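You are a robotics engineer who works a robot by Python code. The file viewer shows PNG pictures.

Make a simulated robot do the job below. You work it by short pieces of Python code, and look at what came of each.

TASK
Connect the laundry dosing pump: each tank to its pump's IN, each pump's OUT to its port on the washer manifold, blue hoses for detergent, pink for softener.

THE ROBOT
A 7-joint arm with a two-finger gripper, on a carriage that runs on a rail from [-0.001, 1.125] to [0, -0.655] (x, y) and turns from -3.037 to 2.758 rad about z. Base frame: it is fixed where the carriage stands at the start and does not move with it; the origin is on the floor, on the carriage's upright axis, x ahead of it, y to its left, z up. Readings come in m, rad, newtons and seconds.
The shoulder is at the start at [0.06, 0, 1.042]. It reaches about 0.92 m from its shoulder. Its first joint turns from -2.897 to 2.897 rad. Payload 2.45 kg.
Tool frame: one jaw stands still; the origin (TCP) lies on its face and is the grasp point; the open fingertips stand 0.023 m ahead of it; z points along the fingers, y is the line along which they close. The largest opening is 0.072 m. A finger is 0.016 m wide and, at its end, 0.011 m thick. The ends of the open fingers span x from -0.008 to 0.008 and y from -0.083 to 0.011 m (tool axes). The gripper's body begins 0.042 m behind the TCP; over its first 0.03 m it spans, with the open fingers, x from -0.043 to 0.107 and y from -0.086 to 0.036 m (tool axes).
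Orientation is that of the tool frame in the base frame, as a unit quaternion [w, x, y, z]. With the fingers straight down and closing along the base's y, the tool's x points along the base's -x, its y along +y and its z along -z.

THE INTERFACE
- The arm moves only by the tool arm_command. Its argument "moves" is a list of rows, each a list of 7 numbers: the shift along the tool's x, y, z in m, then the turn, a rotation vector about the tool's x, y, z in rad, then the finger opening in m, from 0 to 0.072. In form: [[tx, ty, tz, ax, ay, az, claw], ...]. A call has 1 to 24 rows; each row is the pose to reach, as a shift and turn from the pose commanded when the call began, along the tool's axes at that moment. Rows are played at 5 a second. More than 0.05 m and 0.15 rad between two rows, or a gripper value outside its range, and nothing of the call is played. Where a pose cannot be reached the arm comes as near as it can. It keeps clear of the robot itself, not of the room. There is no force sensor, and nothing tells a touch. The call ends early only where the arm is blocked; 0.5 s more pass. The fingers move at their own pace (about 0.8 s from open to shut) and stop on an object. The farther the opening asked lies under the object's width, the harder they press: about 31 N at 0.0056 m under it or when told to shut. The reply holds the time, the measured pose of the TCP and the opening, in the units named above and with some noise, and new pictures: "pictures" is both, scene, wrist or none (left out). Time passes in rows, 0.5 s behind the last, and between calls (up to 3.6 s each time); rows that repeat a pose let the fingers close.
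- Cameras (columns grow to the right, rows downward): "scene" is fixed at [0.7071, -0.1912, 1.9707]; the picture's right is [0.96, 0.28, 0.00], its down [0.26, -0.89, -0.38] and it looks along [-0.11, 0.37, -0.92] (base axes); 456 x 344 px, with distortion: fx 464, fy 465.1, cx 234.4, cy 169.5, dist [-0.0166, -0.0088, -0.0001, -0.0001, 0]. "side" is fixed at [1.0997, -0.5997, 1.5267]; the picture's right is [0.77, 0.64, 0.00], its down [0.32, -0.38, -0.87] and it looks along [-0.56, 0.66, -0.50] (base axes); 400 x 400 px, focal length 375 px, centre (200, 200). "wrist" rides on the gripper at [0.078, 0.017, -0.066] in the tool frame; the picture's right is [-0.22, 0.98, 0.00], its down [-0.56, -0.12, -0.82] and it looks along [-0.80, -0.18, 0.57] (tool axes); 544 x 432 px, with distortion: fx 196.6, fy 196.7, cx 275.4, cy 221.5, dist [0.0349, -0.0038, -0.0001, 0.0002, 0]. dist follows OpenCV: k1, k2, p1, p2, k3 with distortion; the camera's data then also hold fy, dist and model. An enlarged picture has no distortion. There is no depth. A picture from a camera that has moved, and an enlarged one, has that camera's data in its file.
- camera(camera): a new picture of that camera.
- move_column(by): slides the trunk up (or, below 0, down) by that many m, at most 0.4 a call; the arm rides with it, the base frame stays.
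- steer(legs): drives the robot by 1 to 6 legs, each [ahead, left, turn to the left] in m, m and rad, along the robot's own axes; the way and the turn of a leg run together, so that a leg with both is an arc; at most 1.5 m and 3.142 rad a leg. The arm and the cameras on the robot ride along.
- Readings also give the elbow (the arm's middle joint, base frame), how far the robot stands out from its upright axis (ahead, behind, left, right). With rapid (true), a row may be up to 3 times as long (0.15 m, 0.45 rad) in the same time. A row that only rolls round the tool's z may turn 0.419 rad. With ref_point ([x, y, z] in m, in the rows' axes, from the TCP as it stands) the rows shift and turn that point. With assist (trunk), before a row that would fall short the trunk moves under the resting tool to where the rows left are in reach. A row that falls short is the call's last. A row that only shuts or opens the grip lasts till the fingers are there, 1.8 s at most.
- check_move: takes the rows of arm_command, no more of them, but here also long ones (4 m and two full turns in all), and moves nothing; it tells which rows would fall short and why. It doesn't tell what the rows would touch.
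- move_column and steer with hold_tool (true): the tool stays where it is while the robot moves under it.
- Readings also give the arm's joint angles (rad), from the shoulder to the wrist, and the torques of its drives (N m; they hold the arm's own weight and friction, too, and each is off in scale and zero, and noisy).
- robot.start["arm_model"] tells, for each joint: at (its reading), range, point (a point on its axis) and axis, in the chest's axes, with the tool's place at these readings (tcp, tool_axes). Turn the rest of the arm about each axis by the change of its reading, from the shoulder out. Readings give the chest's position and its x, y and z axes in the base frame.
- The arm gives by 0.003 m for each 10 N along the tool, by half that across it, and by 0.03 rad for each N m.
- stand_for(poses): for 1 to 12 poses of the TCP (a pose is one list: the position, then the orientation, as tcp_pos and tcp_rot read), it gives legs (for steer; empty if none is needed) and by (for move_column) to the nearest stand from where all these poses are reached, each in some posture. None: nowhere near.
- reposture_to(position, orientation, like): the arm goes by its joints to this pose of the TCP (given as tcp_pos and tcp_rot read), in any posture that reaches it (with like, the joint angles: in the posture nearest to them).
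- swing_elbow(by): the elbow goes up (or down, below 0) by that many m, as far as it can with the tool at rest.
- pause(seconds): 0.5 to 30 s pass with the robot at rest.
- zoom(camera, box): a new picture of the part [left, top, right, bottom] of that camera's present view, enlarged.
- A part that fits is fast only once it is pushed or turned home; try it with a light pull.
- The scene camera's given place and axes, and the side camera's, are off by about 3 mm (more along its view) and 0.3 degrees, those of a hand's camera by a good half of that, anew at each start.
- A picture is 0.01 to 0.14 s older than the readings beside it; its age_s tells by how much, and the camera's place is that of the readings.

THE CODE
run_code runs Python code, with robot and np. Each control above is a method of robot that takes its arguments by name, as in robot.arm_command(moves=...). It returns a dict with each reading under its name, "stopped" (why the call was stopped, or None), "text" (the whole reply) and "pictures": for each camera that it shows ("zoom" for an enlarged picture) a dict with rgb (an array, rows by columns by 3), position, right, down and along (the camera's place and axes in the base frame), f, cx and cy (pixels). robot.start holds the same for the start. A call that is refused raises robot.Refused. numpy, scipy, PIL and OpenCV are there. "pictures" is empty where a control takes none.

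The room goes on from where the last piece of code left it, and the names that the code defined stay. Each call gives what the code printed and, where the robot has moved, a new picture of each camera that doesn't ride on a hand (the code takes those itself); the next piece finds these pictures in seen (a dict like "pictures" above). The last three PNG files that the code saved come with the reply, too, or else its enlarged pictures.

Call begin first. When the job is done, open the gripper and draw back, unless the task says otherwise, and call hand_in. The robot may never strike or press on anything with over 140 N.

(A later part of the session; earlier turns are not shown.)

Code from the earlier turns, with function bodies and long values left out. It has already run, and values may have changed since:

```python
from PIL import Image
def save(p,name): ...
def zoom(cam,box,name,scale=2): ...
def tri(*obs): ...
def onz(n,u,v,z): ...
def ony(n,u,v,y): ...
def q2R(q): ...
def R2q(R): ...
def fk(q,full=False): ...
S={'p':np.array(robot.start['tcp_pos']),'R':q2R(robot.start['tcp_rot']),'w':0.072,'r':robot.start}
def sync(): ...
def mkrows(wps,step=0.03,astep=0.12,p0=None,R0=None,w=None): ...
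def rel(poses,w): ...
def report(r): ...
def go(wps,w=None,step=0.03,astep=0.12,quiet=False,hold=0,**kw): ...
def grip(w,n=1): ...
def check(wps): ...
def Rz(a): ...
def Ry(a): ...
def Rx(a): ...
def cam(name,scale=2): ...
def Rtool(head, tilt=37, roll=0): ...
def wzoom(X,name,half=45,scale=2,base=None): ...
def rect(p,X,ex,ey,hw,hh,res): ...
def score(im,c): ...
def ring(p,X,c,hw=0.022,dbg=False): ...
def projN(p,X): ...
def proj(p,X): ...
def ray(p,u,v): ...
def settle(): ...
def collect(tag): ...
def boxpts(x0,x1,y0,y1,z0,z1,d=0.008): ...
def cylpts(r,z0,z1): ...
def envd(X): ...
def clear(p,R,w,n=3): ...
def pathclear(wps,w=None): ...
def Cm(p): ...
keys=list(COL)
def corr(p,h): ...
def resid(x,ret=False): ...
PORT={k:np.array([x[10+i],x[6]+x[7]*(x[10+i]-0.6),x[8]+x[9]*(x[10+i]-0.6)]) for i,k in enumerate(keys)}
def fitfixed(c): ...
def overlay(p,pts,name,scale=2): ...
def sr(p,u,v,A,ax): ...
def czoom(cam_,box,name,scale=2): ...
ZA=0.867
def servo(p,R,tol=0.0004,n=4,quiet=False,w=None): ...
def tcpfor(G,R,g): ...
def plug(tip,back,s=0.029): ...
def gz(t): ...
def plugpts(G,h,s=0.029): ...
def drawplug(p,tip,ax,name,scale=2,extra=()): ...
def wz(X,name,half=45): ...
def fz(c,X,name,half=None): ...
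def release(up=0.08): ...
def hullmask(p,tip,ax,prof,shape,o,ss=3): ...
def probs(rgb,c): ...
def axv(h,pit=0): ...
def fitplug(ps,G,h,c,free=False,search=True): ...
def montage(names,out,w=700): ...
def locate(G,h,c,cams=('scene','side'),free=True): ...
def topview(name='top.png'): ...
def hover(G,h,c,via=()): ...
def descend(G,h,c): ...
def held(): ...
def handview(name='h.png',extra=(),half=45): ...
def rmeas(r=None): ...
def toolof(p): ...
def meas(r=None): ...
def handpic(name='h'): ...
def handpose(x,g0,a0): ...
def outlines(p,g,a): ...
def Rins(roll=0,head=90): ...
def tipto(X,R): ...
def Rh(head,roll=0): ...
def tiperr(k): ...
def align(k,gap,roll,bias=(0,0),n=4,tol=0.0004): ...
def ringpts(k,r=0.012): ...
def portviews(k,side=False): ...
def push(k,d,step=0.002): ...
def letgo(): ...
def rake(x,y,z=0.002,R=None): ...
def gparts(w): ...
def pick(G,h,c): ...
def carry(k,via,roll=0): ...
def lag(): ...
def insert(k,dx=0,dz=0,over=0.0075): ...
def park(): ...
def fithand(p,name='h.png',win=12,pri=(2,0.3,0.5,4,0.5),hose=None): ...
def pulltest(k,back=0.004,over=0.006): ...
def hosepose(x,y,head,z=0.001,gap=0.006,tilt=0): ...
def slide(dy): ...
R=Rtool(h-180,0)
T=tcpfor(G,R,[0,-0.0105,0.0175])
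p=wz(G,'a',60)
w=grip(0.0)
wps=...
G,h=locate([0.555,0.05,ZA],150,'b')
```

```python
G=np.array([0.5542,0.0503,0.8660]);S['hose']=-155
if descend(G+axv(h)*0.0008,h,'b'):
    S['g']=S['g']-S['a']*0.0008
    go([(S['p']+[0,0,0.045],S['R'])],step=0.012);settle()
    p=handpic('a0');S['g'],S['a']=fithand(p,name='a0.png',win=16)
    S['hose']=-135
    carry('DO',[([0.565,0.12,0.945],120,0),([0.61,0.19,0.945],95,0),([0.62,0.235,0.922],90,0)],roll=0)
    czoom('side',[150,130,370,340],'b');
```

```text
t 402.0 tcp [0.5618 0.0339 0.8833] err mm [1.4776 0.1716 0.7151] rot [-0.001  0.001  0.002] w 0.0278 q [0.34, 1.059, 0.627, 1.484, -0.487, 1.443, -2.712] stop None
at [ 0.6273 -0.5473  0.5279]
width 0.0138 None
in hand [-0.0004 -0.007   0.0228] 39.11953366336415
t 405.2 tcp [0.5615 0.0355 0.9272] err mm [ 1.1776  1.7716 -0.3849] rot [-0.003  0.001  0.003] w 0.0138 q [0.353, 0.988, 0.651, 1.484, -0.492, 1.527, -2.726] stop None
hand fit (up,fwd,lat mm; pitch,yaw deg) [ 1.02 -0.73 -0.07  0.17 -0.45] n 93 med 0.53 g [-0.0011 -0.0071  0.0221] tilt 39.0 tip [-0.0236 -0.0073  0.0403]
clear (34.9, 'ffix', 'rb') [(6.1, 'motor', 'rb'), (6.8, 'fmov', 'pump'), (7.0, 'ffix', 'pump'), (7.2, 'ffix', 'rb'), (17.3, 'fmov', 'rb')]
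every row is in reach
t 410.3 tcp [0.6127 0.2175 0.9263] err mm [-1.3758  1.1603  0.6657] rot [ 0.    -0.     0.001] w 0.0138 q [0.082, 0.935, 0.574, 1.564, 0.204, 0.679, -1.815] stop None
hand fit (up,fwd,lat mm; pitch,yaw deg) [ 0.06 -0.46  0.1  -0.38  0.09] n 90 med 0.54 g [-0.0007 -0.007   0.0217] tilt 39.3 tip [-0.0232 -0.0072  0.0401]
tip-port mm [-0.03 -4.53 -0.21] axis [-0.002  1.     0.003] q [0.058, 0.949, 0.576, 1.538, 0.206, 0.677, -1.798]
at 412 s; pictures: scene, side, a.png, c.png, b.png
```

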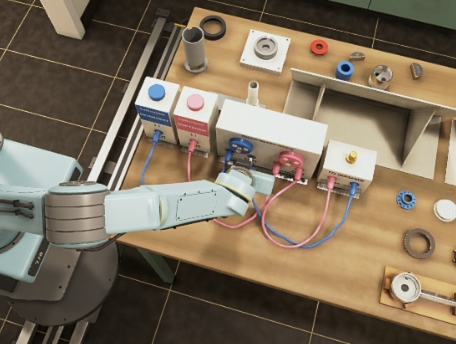

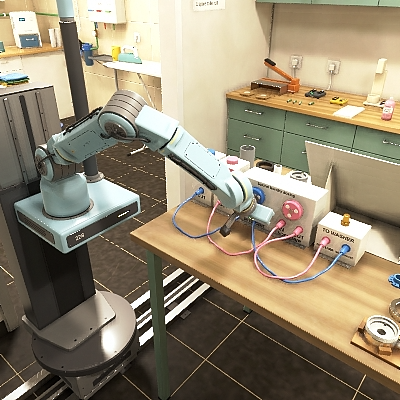

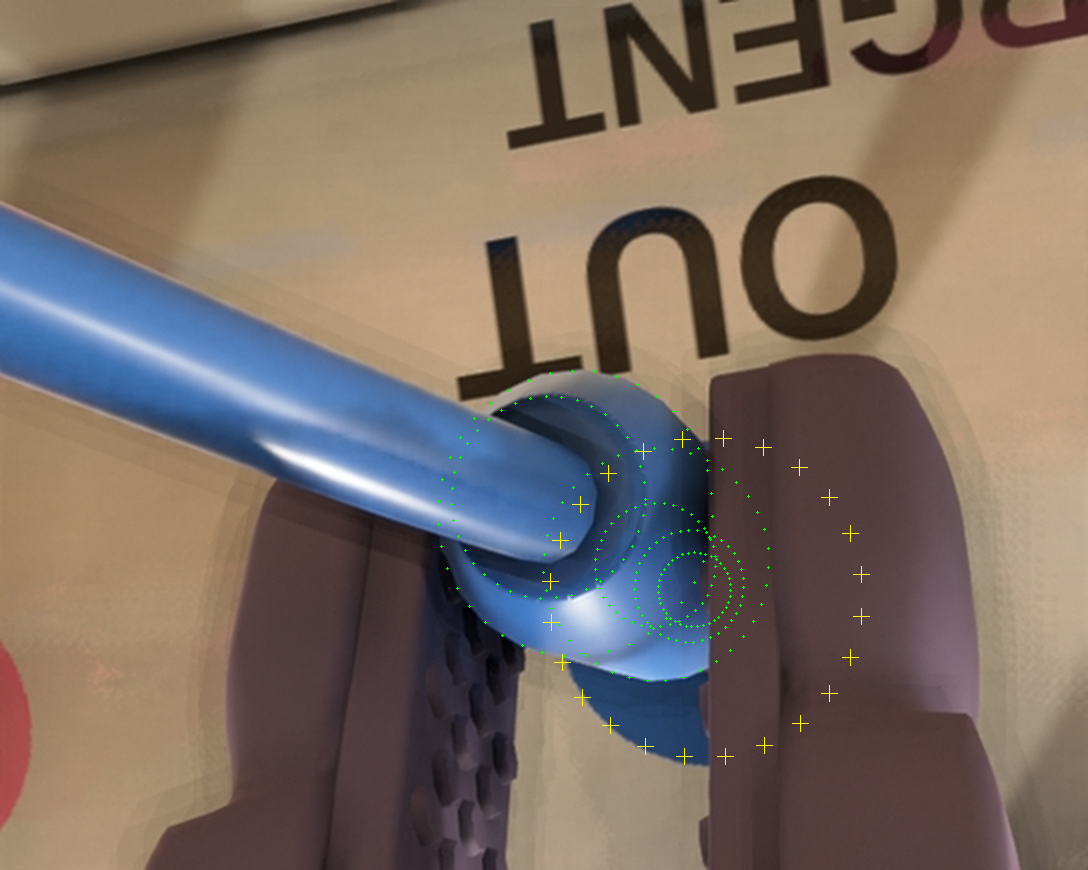

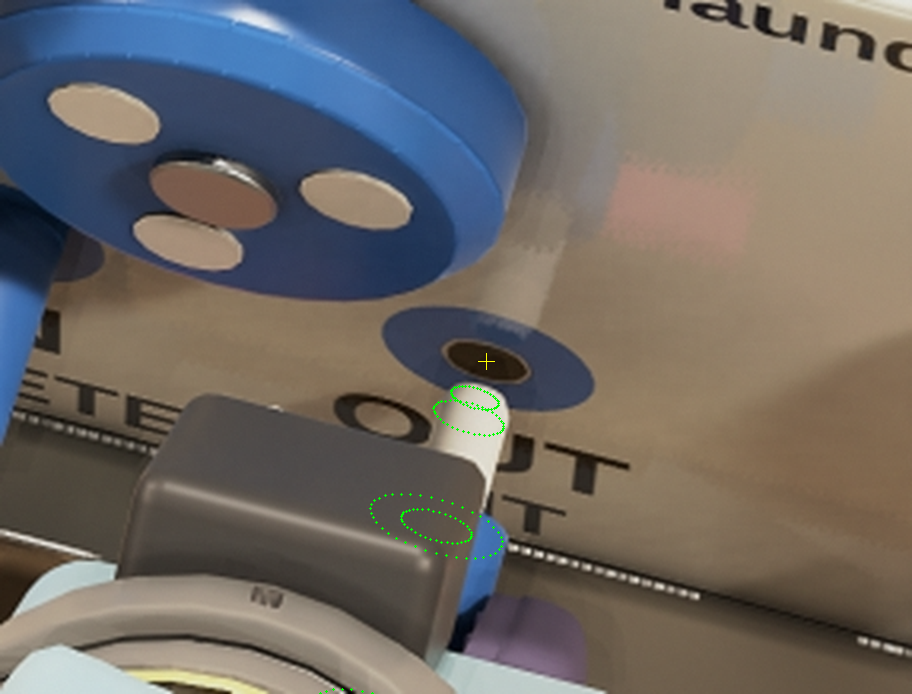

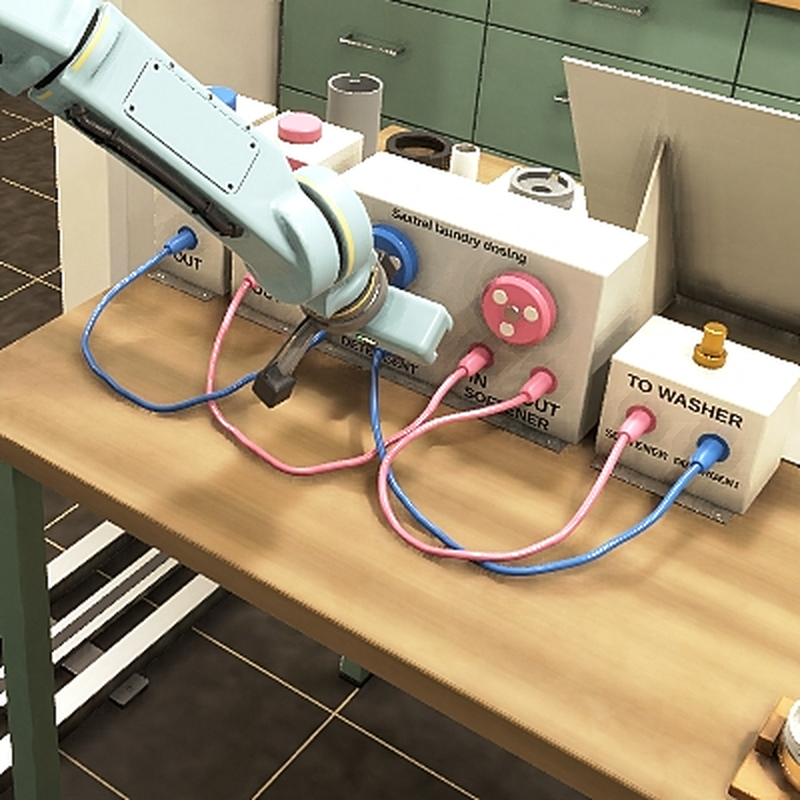

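```python
if insert('DO',dx=-0.3,dz=0.7,over=0.0085):
    pulltest('DO',back=0.0045,over=0.0065);p=fz('scene',PORT['DO'],'b',22)
```

```text
push 0.0055 tip-port [ 0.6  0.7 -0.9] lag [-0.  -0.6  0.7] ax [-0.002  1.     0.004] tq [1.17, -24.73, 5.61, -5.74, 0.43, -0.15, -0.07] w 0.0138
push 0.004 tip-port [ 1.  5. -0.] lag [-0.4 -1.  -0.3] ax [-0.001  1.     0.003] tq [0.46, -24.87, 6.46, -5.27, 0.61, -0.1, -0.05] w 0.0138
push 0.004 tip-port [-0.2  7.6 -1.3] lag [0.6 0.4 0.8] ax [-0.005  1.     0.   ] tq [0.69, -24.87, 6.59, -6.67, 0.77, -0.45, -0.03] w 0.0138
push 0.004 tip-port [ 0.2  9.8 -0.9] lag [0.2 2.2 0.5] ax [-0.005  1.    -0.001] tq [-1.96, -25.57, 7.74, -6.64, 0.91, -0.23, -0.01] w 0.0138
push 0.004 tip-port [-0.1 14.6 -0.4] lag [ 0.6  1.3 -0.1] ax [-0.002  1.    -0.003] tq [-2.79, -25.6, 9.45, -6.45, 1.27, -0.29, -0.05] w 0.0138
push 0.003 tip-port [-0.  16.3 -0.1] lag [ 0.6  2.6 -0.5] ax [-0.002  1.    -0.004] tq [-3.19, -25.52, 9.3, -7.36, 1.26, -0.44, -0.07] w 0.0138
push 0.0045 tip-port [-0.1 15.5  0.3] lag [ 0.8  7.8 -1.1] ax [ 0.001  1.    -0.008] tq [-7.22, -26.01, 12.05, -7.67, 1.88, -0.55, -0.08] w 0.0138
push -0.013 tip-port [ 0.6 15.3 -0.2] lag [-0.  -4.7  0. ] ax [-0.002  1.     0.006] tq [5.42, -24.03, 3.01, -3.86, -0.24, 0.37, -0.17] w 0.0138
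push 0.011 tip-port [-1.2 14.8  0.2] lag [ 1.7  6.6 -0.9] ax [-0.001  1.    -0.005] tq [-4.73, -25.79, 10.05, -7.47, 1.4, -0.56, -0.05] w 0.0138
push -0.006 tip-port [-0.3 14.9 -1.2] lag [0.9 0.5 0.7] ax [-0.     1.    -0.002] tq [0.65, -24.47, 6.86, -5.79, 0.55, 0.03, -0.14] w 0.0138
at 422 s; pictures: scene, side, pull.png, b.png
```

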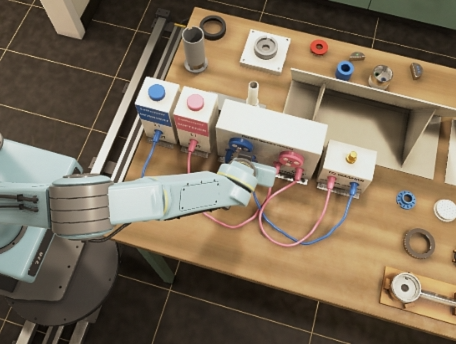

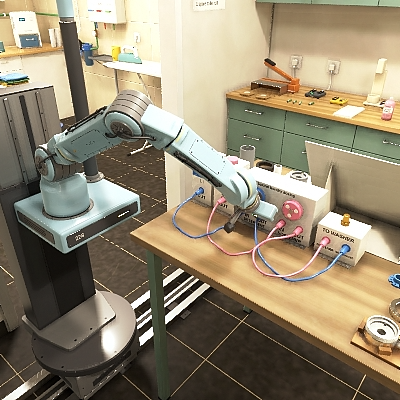

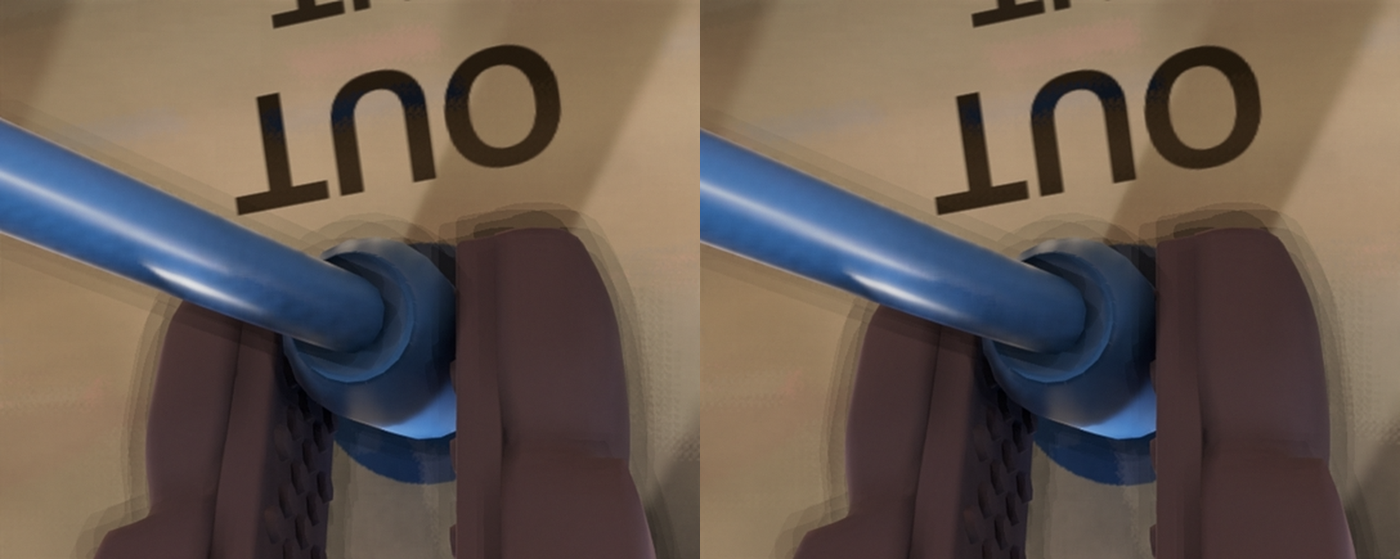

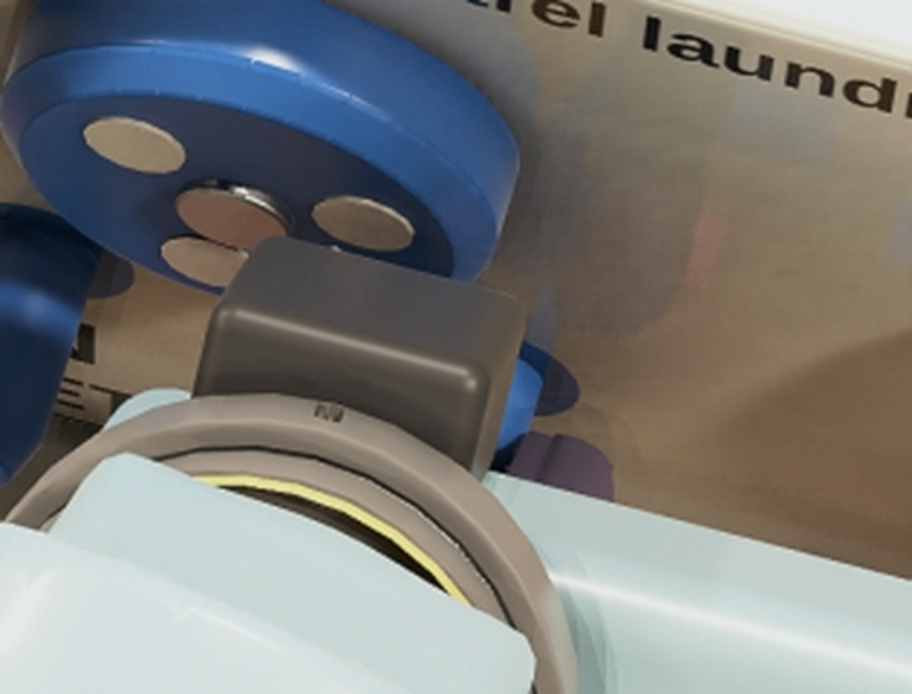

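```python
letgo()
wps=[([0.55,0.08,1.06],Rtool(90,15)),([0.38,-0.16,1.15],Rtool(90,0))];print(pathclear(wps));go(wps,step=0.04)
grip(0.072);robot.pause(seconds=5)
ims=[]
for c in('scene','side'):
    for k in keys:
        p=fz(c,PORT[k]-[0,0.012,0],'t0',13 if c=='scene' else 12);drawplug(p,PORT[k]+[0,0.016,0],np.array([0,-1.,0]),'t0.png');ims.append(Image.open('t0.png').resize((380,300 if c=='scene' else 380),Image.LANCZOS))
for j,nm in enumerate(['fs.png','fd.png']):
    hh=ims[8*j].height;m=Image.new('RGB',(1520,2*hh))
    for i in range(8):m.paste(ims[8*j+i],(380*(i%4),hh*(i//4)))
    m.save(nm)
import os;os.remove('t0.png')
czoom('side',[160,130,370,320],'b');
```

```text
width 0.026 None
t 424.7 tcp [0.6109 0.2042 1.0003] err mm [-0.0054  1.0851  2.0202] rot [-0.001 -0.002  0.002] w 0.026 q [0.11, 0.801, 0.578, 1.555, 0.178, 0.829, -1.801] stop None
(50.8, 'ffix', 'rb')
t 427.6 tcp [ 0.3819 -0.1606  1.1504] err mm [ 1.9 -0.6  0.4] rot [0.001 0.001 0.001] w 0.026 q [0.496, -0.003, 0.157, 2.066, -0.351, 1.271, -2.264] stop None
width 0.0719 None
at 433 s; pictures: scene, side, fs.png, fd.png, b.png
```

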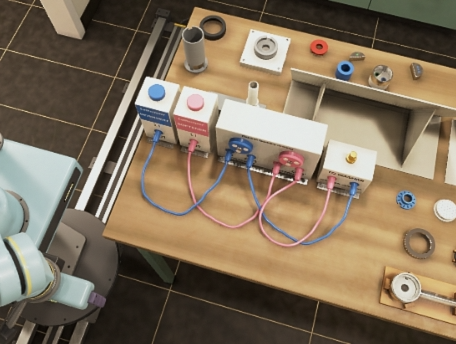

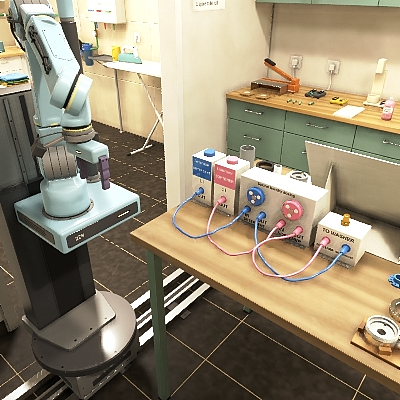

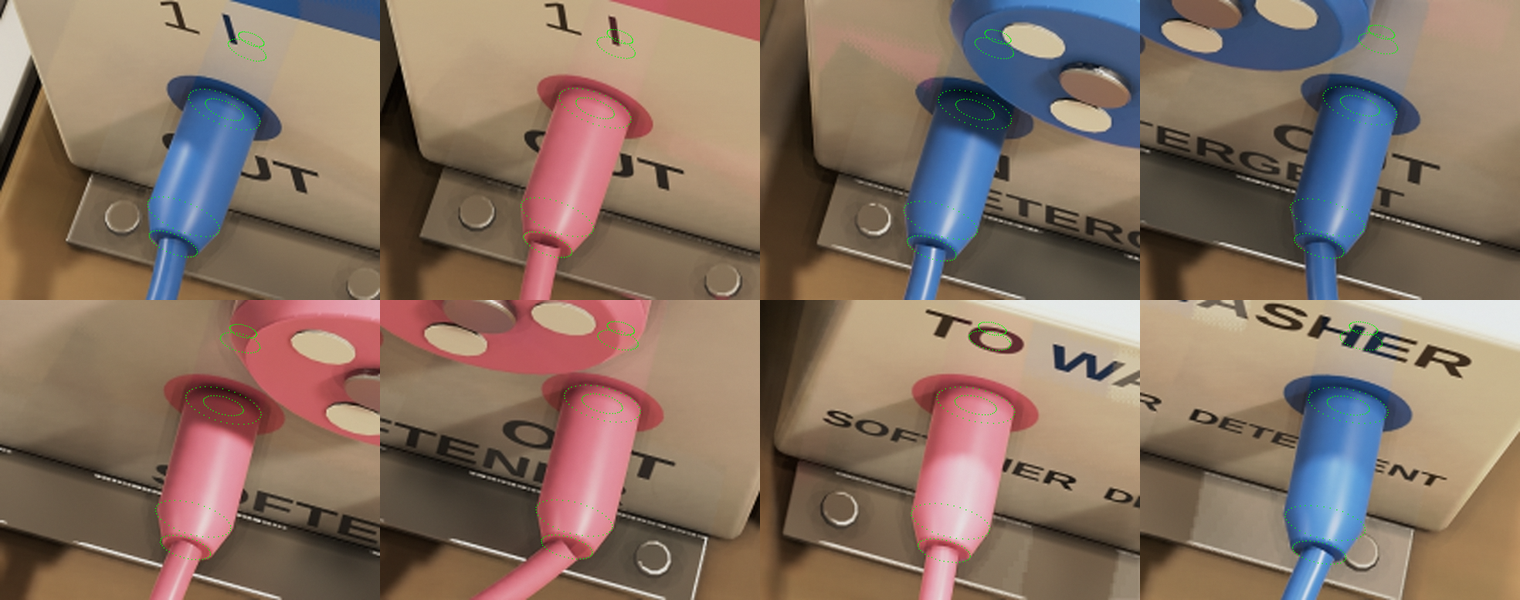

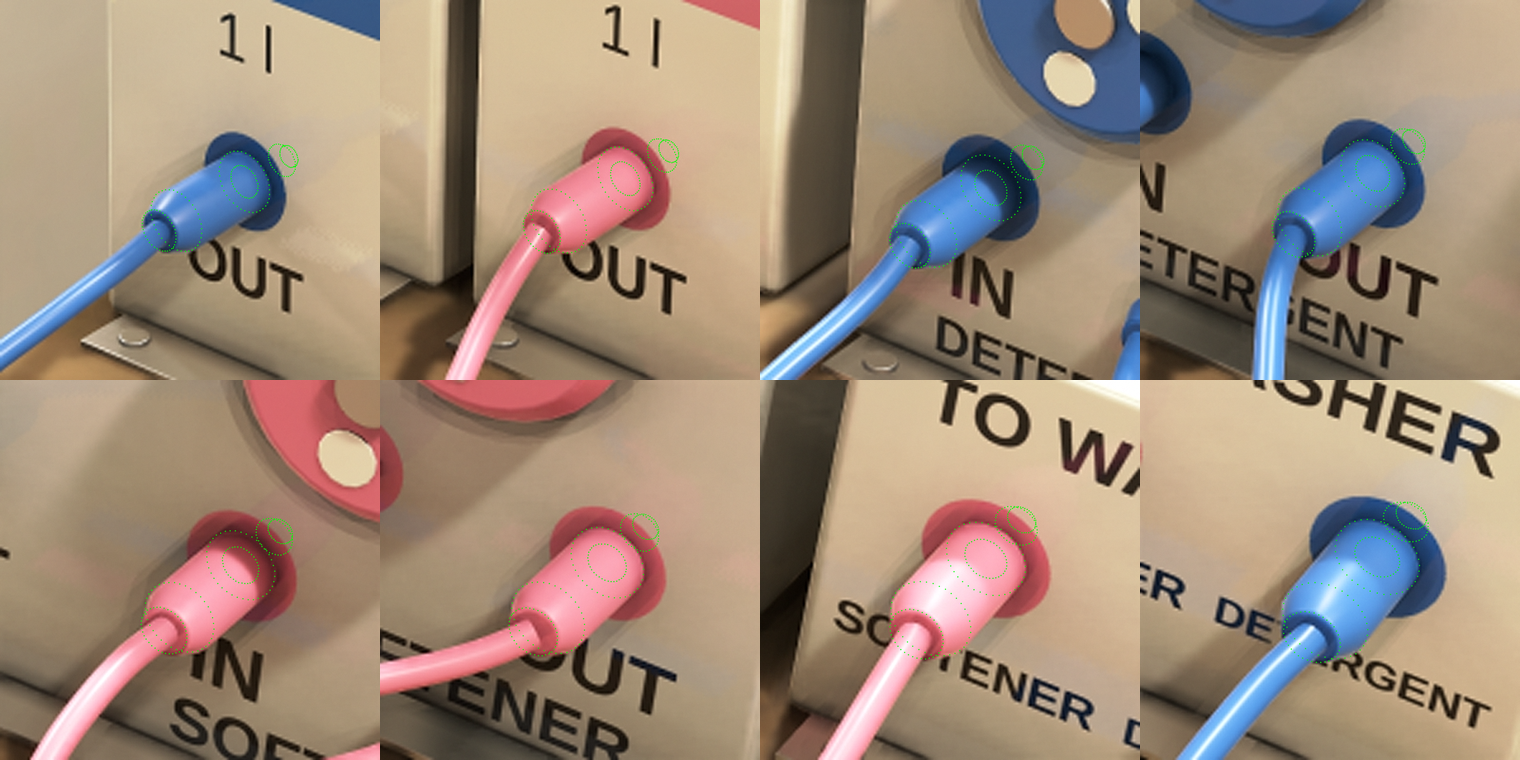

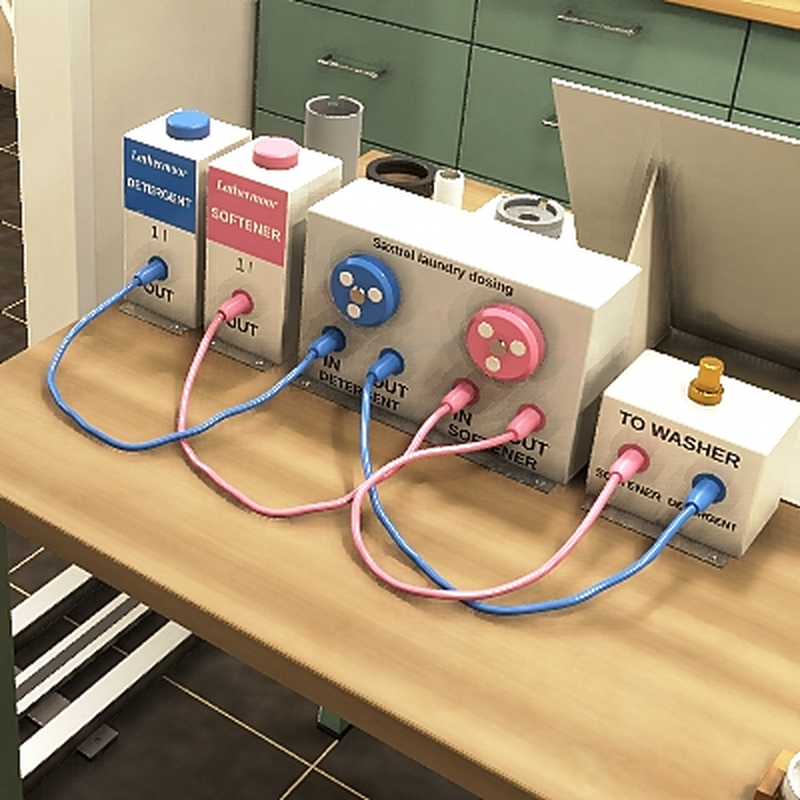

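Request:
hand_in()

```text
Handed in.
```

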